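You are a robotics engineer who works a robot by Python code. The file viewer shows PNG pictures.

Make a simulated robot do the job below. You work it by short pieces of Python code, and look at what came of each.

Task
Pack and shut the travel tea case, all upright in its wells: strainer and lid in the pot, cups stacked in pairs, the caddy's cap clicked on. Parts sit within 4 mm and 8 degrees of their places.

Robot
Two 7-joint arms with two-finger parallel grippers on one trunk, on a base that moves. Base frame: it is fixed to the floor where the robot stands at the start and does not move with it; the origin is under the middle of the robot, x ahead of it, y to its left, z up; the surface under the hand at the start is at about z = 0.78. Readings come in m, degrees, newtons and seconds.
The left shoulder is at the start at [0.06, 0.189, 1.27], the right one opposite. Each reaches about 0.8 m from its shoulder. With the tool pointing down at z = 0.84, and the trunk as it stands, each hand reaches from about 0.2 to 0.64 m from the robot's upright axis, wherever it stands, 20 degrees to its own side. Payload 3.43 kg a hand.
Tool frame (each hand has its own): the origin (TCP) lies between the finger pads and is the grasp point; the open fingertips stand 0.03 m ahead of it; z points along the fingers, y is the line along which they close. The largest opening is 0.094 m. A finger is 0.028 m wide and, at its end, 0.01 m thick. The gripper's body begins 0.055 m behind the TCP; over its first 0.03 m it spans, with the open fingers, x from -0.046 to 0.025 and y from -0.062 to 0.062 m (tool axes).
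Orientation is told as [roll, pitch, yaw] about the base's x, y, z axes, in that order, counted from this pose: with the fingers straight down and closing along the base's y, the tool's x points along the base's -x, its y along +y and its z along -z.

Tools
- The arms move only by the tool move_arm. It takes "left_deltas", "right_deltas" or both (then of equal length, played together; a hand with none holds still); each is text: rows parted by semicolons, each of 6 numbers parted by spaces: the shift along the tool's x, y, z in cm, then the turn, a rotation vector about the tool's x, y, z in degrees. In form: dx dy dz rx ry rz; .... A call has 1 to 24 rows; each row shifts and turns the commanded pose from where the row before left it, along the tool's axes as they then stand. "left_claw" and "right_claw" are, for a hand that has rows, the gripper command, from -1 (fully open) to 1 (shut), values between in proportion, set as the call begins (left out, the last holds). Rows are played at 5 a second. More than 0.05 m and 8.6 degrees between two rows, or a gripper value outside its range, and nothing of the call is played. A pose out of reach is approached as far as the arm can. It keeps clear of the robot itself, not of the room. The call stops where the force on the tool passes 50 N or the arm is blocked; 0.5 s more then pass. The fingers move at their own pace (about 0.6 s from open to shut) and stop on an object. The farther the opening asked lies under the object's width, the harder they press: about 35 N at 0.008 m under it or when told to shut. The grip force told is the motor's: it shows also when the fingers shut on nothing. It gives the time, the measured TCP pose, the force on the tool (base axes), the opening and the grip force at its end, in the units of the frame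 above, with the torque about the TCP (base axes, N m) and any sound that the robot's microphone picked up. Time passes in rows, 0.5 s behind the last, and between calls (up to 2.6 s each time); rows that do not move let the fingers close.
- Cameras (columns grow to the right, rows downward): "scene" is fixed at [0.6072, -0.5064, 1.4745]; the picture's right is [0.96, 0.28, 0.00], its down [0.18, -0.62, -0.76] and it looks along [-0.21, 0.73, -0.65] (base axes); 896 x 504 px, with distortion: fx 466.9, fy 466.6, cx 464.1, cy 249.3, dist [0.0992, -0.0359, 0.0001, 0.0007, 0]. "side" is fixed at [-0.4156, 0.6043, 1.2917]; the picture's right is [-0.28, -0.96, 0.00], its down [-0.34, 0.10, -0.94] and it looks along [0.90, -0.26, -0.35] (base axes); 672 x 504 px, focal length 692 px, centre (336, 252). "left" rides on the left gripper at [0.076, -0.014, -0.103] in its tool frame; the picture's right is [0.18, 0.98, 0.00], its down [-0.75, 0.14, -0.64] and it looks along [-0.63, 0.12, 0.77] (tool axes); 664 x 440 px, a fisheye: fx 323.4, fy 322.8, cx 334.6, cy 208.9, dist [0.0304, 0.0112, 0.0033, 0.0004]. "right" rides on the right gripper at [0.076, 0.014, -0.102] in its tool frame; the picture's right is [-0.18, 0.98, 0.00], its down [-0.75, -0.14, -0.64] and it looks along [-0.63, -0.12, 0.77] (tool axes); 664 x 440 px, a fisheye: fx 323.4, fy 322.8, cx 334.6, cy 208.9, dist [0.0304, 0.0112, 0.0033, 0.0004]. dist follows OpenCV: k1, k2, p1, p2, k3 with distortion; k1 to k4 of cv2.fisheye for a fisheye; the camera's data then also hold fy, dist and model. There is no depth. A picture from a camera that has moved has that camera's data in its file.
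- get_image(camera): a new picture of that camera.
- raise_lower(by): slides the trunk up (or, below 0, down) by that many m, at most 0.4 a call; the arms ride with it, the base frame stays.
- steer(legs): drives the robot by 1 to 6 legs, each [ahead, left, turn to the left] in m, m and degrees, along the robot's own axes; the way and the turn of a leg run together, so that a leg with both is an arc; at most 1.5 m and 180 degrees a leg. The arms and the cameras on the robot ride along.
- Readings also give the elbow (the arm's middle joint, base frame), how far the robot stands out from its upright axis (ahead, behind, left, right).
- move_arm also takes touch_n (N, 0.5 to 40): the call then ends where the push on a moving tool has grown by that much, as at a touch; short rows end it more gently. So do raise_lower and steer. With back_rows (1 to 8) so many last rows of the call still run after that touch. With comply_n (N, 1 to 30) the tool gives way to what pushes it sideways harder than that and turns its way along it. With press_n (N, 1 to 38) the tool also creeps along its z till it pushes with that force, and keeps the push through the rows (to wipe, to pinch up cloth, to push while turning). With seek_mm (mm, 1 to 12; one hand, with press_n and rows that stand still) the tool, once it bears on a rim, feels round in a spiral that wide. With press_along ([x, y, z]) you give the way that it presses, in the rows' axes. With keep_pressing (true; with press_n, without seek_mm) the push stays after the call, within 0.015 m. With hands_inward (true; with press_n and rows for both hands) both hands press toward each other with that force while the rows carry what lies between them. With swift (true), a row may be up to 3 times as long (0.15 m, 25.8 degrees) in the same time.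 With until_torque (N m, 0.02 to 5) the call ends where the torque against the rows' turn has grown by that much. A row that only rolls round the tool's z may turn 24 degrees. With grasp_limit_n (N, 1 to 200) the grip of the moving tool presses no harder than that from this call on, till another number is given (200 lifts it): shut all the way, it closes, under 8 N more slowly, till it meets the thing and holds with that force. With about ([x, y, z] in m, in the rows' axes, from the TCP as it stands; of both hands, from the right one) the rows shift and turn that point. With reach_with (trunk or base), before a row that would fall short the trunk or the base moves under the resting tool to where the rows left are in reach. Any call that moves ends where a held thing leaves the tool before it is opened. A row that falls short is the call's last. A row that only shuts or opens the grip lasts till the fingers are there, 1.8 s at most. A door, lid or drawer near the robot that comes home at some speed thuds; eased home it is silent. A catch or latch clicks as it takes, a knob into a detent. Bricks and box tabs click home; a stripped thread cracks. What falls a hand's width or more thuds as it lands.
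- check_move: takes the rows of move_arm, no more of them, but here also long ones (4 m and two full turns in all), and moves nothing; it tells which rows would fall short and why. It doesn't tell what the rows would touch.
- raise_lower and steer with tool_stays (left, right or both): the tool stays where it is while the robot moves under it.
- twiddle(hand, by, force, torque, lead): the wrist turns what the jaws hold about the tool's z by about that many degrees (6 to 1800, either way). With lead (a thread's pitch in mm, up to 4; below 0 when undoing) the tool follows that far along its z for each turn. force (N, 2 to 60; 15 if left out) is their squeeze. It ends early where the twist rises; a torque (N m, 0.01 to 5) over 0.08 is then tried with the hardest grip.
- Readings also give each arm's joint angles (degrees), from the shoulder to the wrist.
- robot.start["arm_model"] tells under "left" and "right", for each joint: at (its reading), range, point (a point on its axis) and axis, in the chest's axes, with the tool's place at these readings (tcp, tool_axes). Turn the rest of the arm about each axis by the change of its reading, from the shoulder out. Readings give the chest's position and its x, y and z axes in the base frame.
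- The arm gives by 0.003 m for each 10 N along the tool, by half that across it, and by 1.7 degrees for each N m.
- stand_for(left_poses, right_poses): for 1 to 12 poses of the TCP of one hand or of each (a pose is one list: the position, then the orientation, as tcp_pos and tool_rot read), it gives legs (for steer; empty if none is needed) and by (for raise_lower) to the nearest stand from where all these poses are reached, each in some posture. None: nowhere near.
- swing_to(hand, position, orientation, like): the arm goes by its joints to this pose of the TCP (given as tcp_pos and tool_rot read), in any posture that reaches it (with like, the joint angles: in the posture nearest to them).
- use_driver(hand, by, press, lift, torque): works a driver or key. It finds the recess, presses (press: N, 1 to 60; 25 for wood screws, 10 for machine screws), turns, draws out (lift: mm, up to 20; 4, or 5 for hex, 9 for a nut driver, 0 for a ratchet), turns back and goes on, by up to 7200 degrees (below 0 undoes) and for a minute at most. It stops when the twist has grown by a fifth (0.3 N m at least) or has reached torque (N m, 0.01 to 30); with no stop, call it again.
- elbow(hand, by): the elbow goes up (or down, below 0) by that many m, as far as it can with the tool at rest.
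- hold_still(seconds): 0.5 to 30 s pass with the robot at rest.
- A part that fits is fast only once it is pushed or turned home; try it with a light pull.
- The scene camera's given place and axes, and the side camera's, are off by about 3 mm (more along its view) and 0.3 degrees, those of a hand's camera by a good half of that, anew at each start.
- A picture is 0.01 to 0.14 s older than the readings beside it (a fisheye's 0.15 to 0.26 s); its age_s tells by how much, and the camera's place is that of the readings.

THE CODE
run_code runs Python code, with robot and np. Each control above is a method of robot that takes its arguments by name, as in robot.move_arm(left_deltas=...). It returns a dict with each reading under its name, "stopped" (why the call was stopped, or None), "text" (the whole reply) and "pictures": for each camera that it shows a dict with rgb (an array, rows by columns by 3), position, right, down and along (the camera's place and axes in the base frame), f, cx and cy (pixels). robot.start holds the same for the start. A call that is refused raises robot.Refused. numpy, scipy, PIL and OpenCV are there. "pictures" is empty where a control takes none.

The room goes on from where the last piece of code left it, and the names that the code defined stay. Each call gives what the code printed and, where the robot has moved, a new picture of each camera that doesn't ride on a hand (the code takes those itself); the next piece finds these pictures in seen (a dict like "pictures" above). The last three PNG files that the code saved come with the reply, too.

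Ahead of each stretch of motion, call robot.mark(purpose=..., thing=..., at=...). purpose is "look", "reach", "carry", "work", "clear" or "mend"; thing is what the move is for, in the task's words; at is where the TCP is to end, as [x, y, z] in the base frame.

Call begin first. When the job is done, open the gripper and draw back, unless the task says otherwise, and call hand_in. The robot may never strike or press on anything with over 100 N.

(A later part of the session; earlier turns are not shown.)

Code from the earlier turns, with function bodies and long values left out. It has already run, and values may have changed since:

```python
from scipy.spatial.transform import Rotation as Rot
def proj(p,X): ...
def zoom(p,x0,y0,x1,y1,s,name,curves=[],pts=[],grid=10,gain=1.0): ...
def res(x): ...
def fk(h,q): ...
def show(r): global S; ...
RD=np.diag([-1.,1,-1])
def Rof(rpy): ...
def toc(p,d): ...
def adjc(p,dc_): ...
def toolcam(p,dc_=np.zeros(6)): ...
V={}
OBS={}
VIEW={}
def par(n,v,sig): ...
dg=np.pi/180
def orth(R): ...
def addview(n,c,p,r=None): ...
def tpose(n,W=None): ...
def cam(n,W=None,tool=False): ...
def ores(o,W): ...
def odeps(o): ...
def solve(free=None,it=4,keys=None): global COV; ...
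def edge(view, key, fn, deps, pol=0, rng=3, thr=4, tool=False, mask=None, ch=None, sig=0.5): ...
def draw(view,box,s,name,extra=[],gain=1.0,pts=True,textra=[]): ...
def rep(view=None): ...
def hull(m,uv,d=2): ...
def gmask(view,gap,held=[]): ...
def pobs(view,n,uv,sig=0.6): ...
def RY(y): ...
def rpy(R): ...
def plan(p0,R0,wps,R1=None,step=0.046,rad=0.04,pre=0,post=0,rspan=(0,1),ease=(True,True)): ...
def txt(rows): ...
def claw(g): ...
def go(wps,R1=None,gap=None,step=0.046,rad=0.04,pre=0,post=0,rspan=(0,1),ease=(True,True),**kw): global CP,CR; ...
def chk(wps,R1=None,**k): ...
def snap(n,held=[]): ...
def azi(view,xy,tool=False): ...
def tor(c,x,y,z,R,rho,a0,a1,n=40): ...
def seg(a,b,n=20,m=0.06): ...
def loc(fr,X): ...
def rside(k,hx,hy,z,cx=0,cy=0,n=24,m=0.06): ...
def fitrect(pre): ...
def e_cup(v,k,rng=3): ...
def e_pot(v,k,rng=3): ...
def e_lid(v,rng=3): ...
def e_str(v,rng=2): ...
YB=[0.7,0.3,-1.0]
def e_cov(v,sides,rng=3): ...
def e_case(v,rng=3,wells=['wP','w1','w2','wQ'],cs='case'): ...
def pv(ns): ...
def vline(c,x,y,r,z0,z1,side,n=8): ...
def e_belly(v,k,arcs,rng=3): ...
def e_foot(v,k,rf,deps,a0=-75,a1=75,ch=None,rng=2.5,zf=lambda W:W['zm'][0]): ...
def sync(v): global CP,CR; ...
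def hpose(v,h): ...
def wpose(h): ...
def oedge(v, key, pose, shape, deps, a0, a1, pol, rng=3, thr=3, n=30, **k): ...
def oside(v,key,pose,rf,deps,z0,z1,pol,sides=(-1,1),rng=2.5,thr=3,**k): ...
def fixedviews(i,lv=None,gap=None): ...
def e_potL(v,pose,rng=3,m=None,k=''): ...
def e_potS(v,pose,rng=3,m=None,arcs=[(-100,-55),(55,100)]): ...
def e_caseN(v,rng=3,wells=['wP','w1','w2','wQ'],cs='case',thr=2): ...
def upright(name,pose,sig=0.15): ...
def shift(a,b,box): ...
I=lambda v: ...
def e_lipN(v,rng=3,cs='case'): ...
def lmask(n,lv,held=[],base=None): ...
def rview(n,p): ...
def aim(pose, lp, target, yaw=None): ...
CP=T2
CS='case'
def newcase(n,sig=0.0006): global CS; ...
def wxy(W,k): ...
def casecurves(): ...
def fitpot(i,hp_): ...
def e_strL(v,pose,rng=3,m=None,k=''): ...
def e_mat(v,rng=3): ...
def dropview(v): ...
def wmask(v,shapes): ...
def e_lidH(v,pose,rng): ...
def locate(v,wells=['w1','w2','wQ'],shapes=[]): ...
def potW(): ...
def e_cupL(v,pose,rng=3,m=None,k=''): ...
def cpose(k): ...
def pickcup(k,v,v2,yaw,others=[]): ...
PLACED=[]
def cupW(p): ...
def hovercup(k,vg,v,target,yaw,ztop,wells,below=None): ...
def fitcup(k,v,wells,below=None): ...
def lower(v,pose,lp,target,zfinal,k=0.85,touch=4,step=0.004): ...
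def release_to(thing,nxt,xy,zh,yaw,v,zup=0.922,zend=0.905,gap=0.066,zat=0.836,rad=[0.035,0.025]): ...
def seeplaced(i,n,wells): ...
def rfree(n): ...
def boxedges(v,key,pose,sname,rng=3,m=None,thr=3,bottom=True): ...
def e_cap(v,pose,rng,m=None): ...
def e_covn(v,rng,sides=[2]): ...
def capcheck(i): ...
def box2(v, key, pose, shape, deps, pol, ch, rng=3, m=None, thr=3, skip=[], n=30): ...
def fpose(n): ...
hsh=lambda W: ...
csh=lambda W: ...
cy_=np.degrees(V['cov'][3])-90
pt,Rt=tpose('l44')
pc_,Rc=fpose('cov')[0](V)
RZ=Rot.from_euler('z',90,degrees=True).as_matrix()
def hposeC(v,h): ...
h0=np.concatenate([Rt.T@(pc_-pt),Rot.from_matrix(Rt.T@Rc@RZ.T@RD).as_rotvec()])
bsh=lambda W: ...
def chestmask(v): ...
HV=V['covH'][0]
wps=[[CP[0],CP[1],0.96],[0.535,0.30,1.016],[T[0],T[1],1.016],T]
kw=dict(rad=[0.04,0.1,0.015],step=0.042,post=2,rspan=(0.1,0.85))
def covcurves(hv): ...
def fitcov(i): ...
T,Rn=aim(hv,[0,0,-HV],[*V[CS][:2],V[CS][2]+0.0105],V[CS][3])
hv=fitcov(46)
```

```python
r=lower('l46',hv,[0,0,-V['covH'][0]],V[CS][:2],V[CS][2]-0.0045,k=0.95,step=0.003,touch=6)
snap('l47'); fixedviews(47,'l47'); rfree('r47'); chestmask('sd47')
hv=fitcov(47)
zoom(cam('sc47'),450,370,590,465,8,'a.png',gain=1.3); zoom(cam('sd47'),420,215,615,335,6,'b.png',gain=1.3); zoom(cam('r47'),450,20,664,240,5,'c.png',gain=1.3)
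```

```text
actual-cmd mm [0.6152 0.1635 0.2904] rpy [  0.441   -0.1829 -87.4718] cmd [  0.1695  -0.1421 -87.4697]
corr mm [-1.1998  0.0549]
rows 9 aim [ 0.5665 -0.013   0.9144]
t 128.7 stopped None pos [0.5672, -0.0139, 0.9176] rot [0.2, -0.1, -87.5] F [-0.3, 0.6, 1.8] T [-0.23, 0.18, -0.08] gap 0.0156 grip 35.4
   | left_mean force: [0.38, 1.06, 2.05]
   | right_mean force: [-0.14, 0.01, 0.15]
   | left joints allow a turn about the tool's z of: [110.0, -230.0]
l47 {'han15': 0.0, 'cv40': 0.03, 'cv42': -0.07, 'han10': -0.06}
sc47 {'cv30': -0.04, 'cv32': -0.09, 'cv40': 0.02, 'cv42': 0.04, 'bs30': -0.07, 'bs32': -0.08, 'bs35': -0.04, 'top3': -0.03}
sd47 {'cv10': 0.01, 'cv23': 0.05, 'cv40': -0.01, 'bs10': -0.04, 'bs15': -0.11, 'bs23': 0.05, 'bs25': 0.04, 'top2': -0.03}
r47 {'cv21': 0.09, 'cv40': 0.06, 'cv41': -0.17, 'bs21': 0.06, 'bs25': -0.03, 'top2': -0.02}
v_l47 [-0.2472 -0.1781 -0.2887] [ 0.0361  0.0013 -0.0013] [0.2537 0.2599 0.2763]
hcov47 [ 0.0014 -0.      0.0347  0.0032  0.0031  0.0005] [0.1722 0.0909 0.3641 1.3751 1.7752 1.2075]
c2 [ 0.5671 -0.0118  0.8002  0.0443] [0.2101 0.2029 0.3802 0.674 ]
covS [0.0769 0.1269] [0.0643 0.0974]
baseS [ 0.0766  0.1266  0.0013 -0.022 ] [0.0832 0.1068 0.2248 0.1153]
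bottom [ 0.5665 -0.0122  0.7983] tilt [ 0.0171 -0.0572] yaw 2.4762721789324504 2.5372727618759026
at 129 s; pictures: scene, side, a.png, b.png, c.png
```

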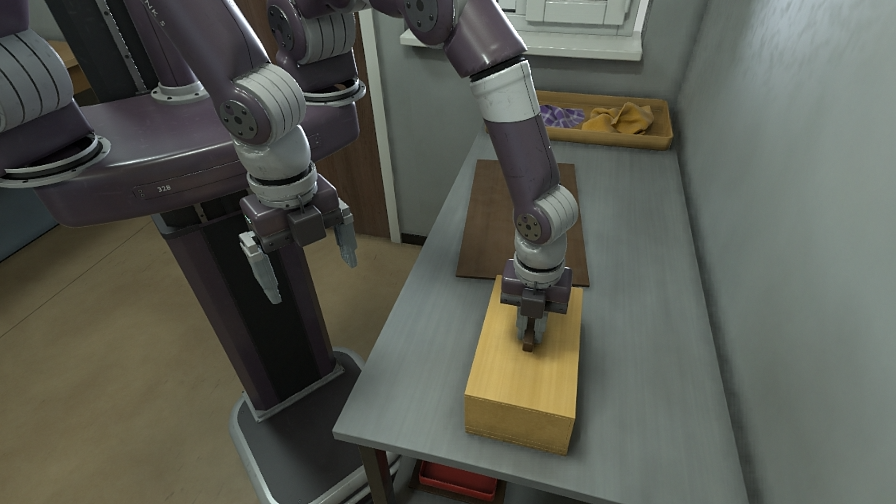

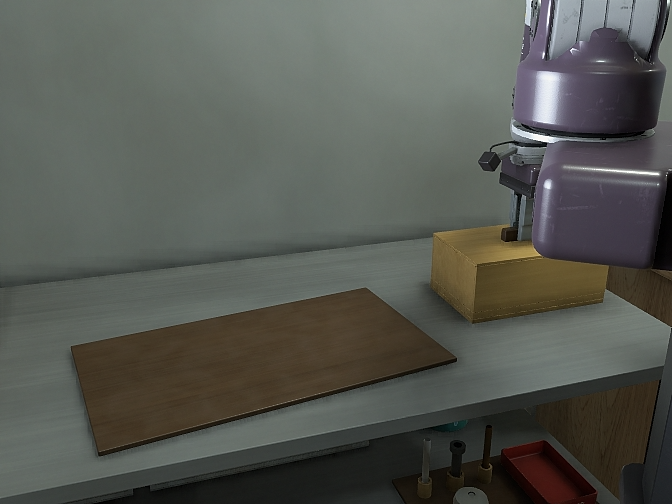

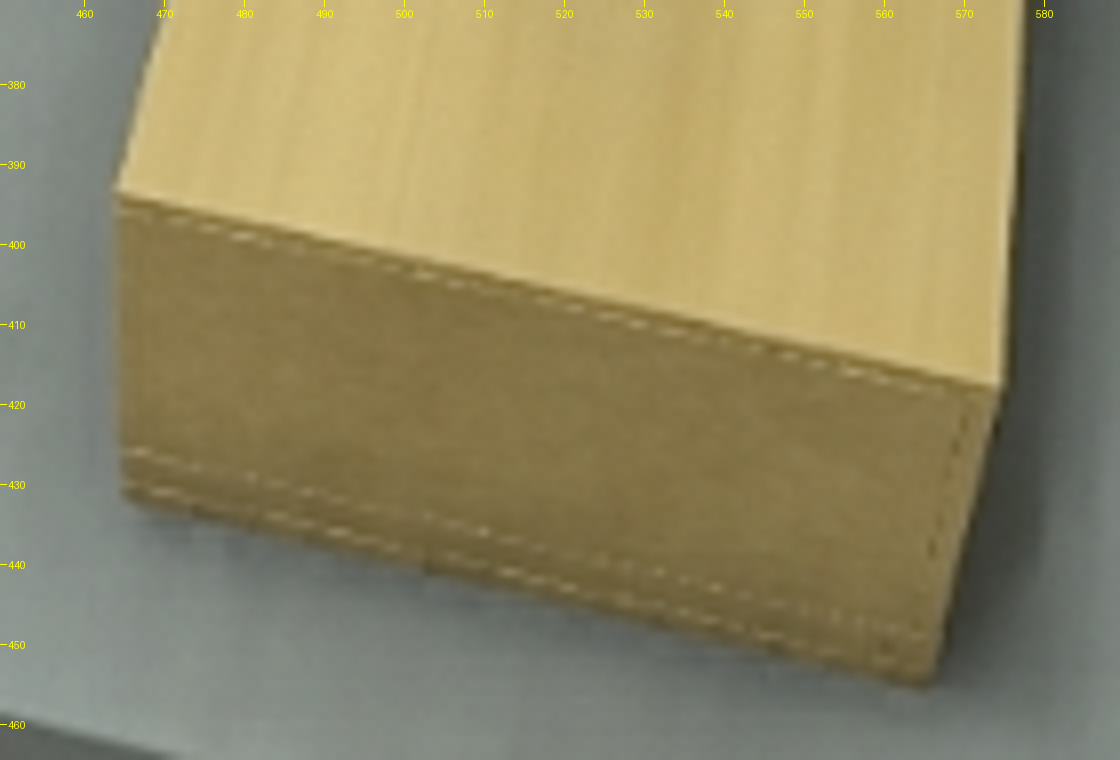

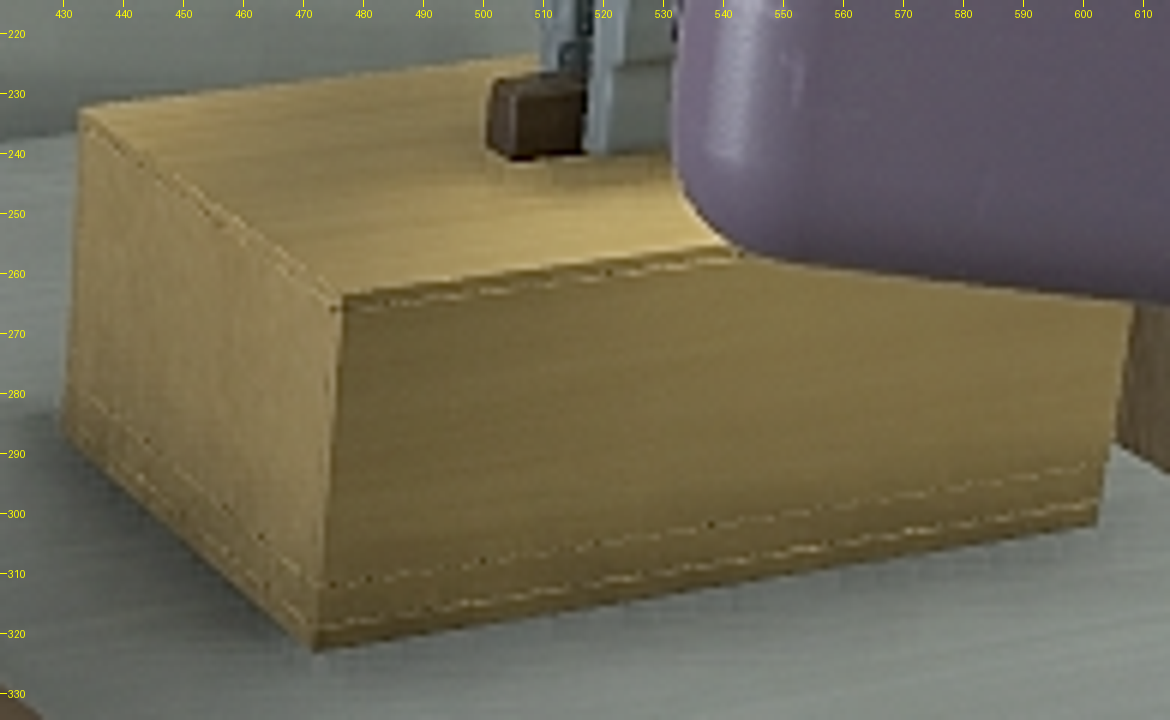

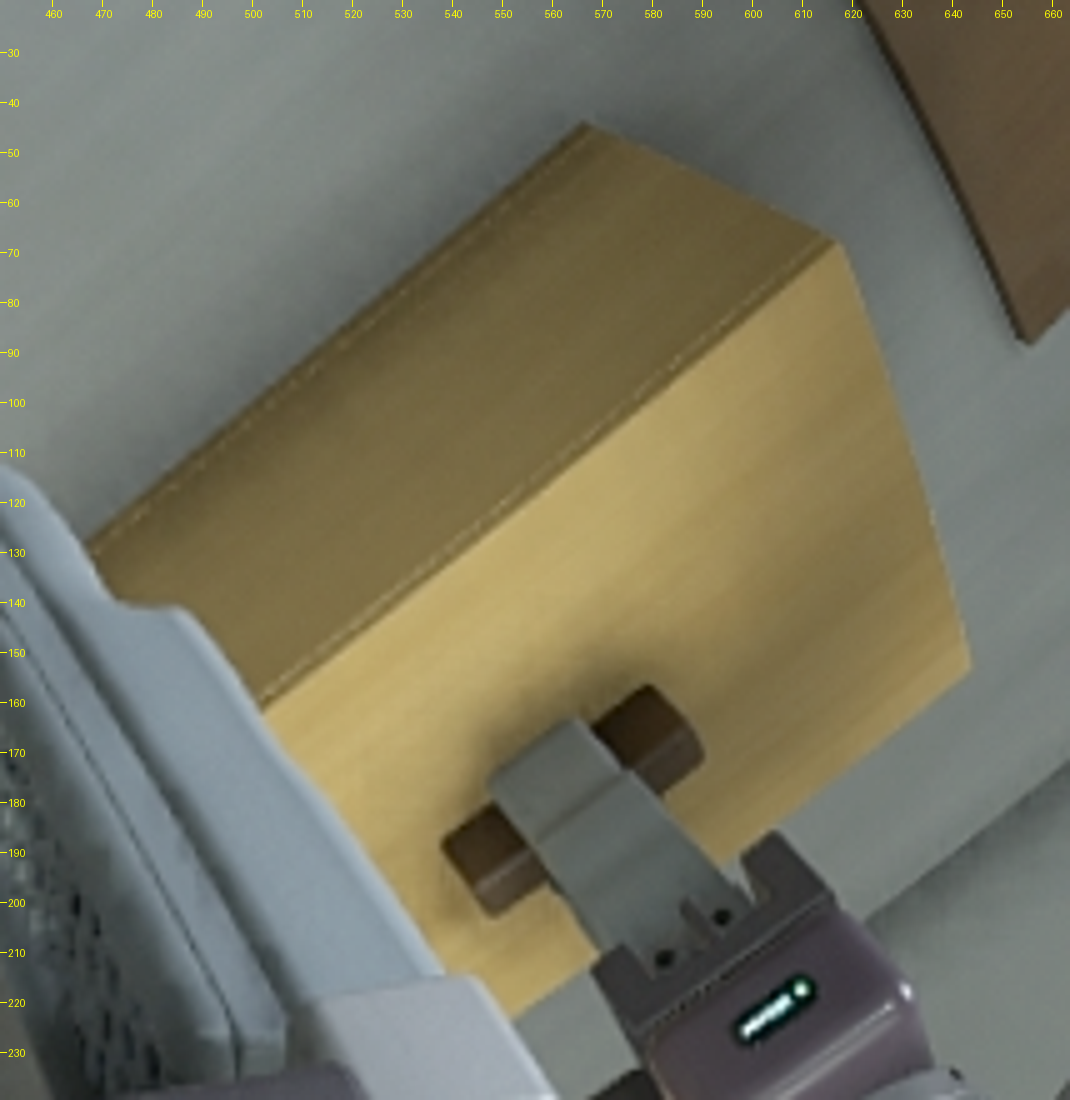

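```python
sync('l47')
robot.mark(purpose='work',thing='case cover',at=[float(x) for x in CP])
r=robot.move_arm(left_deltas=txt([np.zeros(6)]*4),press_n=18); show(r)
snap('l48'); fixedviews(48,'l48'); rfree('r48'); chestmask('sd48')
print(shift(I('sd47'),I('sd48'),(425,225,495,328)),shift(I('sc47'),I('sc48'),(455,370,585,460)))
```

```text
actual-cmd mm [-0.0263 -0.6094  2.6123] rpy [  0.1699  -0.1198 -87.4961] cmd [  0.441   -0.1829 -87.4718]
t 129.7 stopped None pos [0.5672, -0.0139, 0.9176] rot [0.2, -0.1, -87.5] F [-4.0, 2.4, 14.3] T [-0.11, 0.25, -0.07] gap 0.0156 grip 35.3
   | left_mean force: [-1.37, 2.49, 12.42]
   | right_mean force: [0.1, 0.1, 0.34]
   | left joints allow a turn about the tool's z of: [110.0, -230.0]
(array([0.03, 0.02], dtype=float32), 1.0) (array([0.02, 0.01], dtype=float32), 1.0)
at 130 s; pictures: scene, side
```

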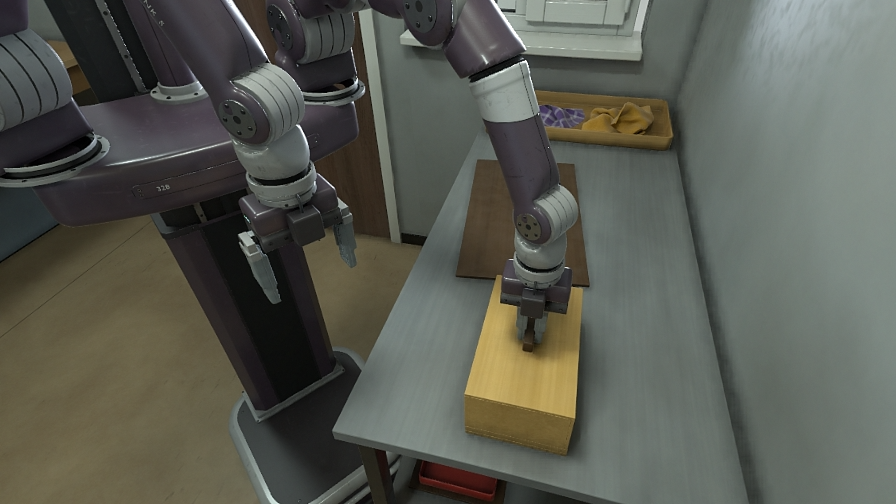

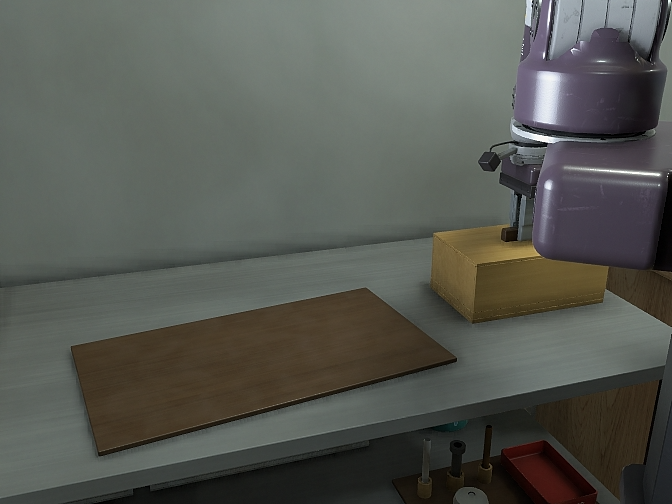

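```python
end=[0.50,0.07,1.04]
robot.mark(purpose='clear',thing='case cover',at=end)
r=robot.move_arm(left_deltas='0 0 -0.6 0 0 0'); show(r)
r=go([[CP[0],CP[1],1.0],end],gap=0.094,pre=2,rad=0.04,post=2)
fixedviews(49); rfree('r49'); VIEW['sd49']['mask']=np.zeros(I('sd49').shape[:2],np.uint8); chestmask('sd49')
print(shift(I('sd47'),I('sd49'),(425,225,495,328)),shift(I('sc47'),I('sc49'),(455,370,585,460)))
zoom(cam('sc49'),450,265,600,465,5,'a.png',gain=1.2); zoom(cam('sd49'),420,215,615,335,6,'b.png',gain=1.3)
print('mat',shift(I('sd0'),I('sd49'),(92,425,150,465)),'tray',shift(I('sc0'),I('sc49'),(590,95,680,152)))
```

```text
t 130.2 stopped None pos [0.5672, -0.0139, 0.9176] rot [0.2, -0.1, -87.5] F [-1.8, 1.2, 1.2] T [-0.04, -0.07, -0.07] gap 0.0156 grip 34.8
   | left joints allow a turn about the tool's z of: [110.0, -230.0]
rows 10 aim [0.5  0.07 1.04]
t 133.3 stopped None pos [0.4988, 0.0694, 1.0381] rot [0.2, -0.2, -87.4] F [-0.2, -0.2, 0.0] T [0.0, 0.01, 0.01] gap 0.0941 grip 0.0
   | left_mean force: [-0.04, 0.3, 0.52]
   | right_mean force: [0.13, -0.11, 0.36]
   | left joints allow a turn about the tool's z of: [100.0, -240.0]
(array([-0.03, -0.26], dtype=float32), 0.872) (array([0.05, 0.15], dtype=float32), 0.997)
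mat (array([-0.28,  0.12], dtype=float32), 0.974) tray (array([0.03, 0.01], dtype=float32), 0.984)
at 133 s; pictures: scene, side, a.png, b.png
```

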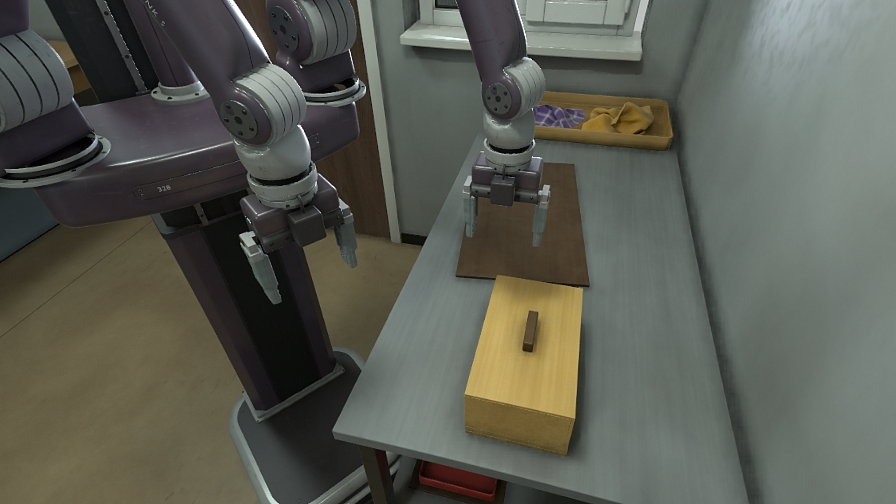

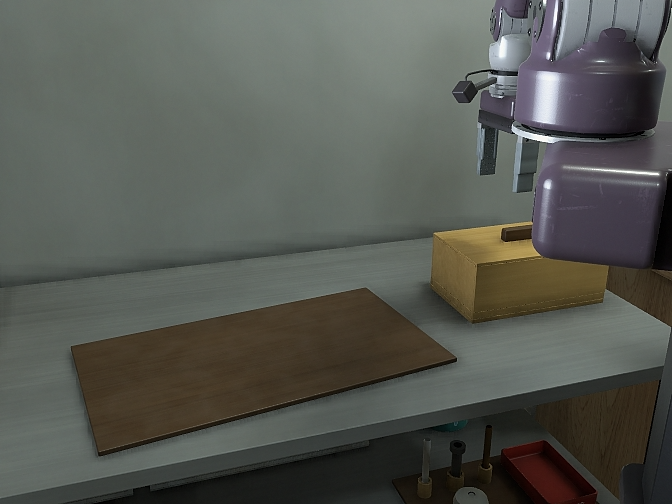

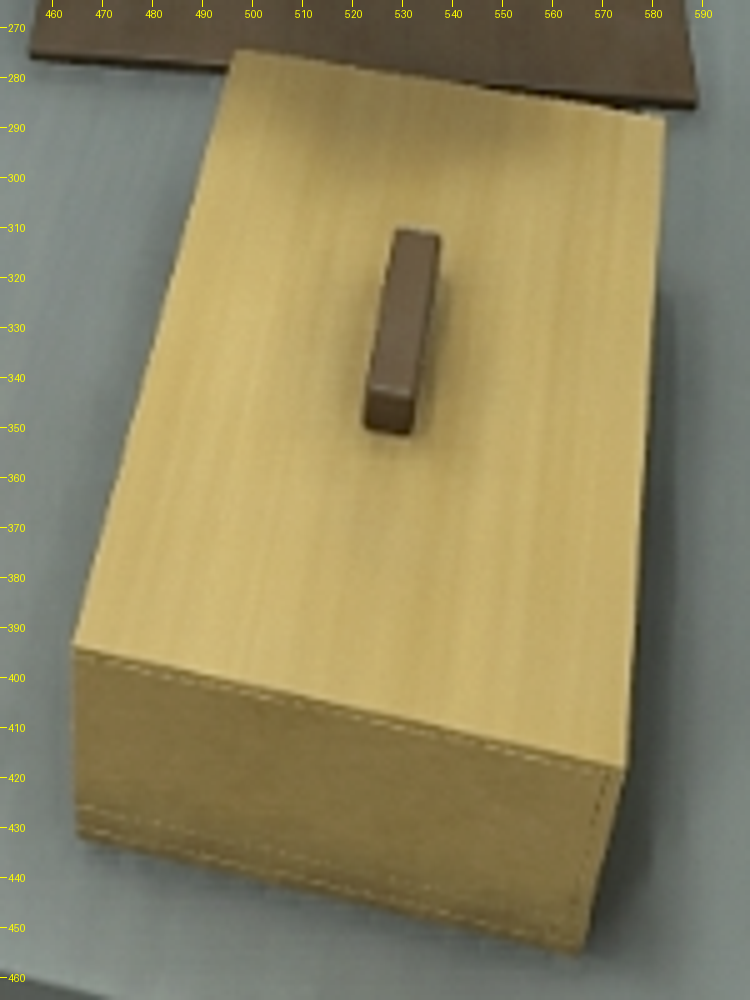

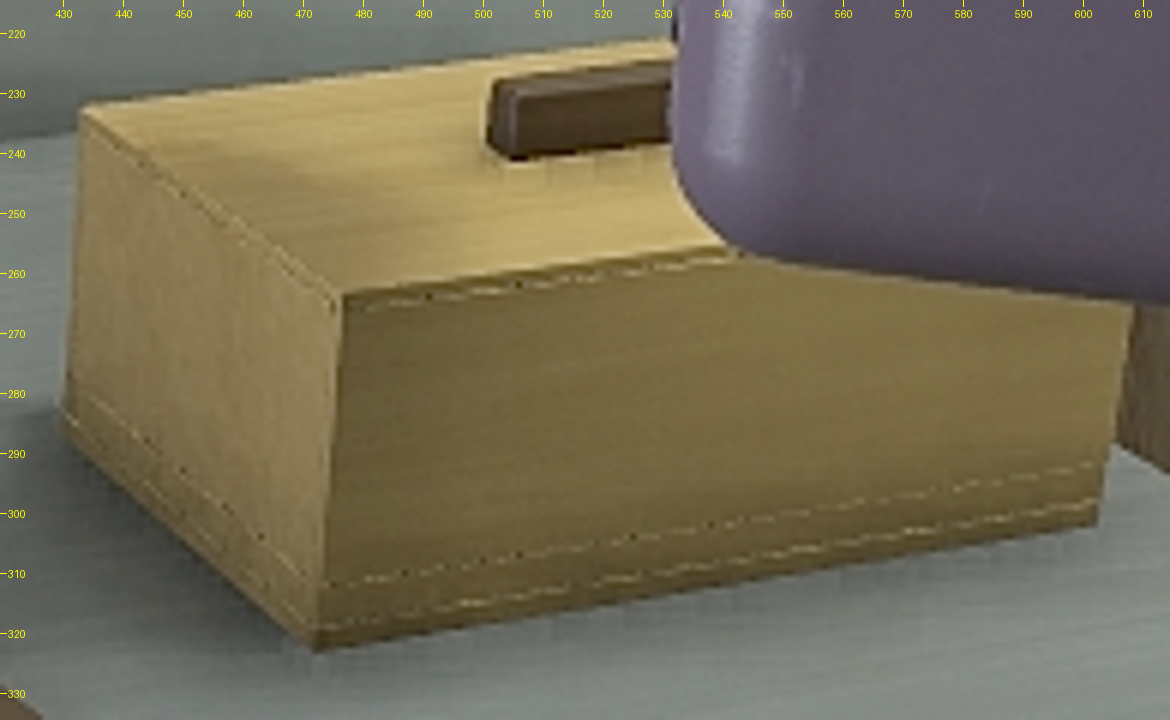

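Request:
hand_in()

```text
Handed in.
```

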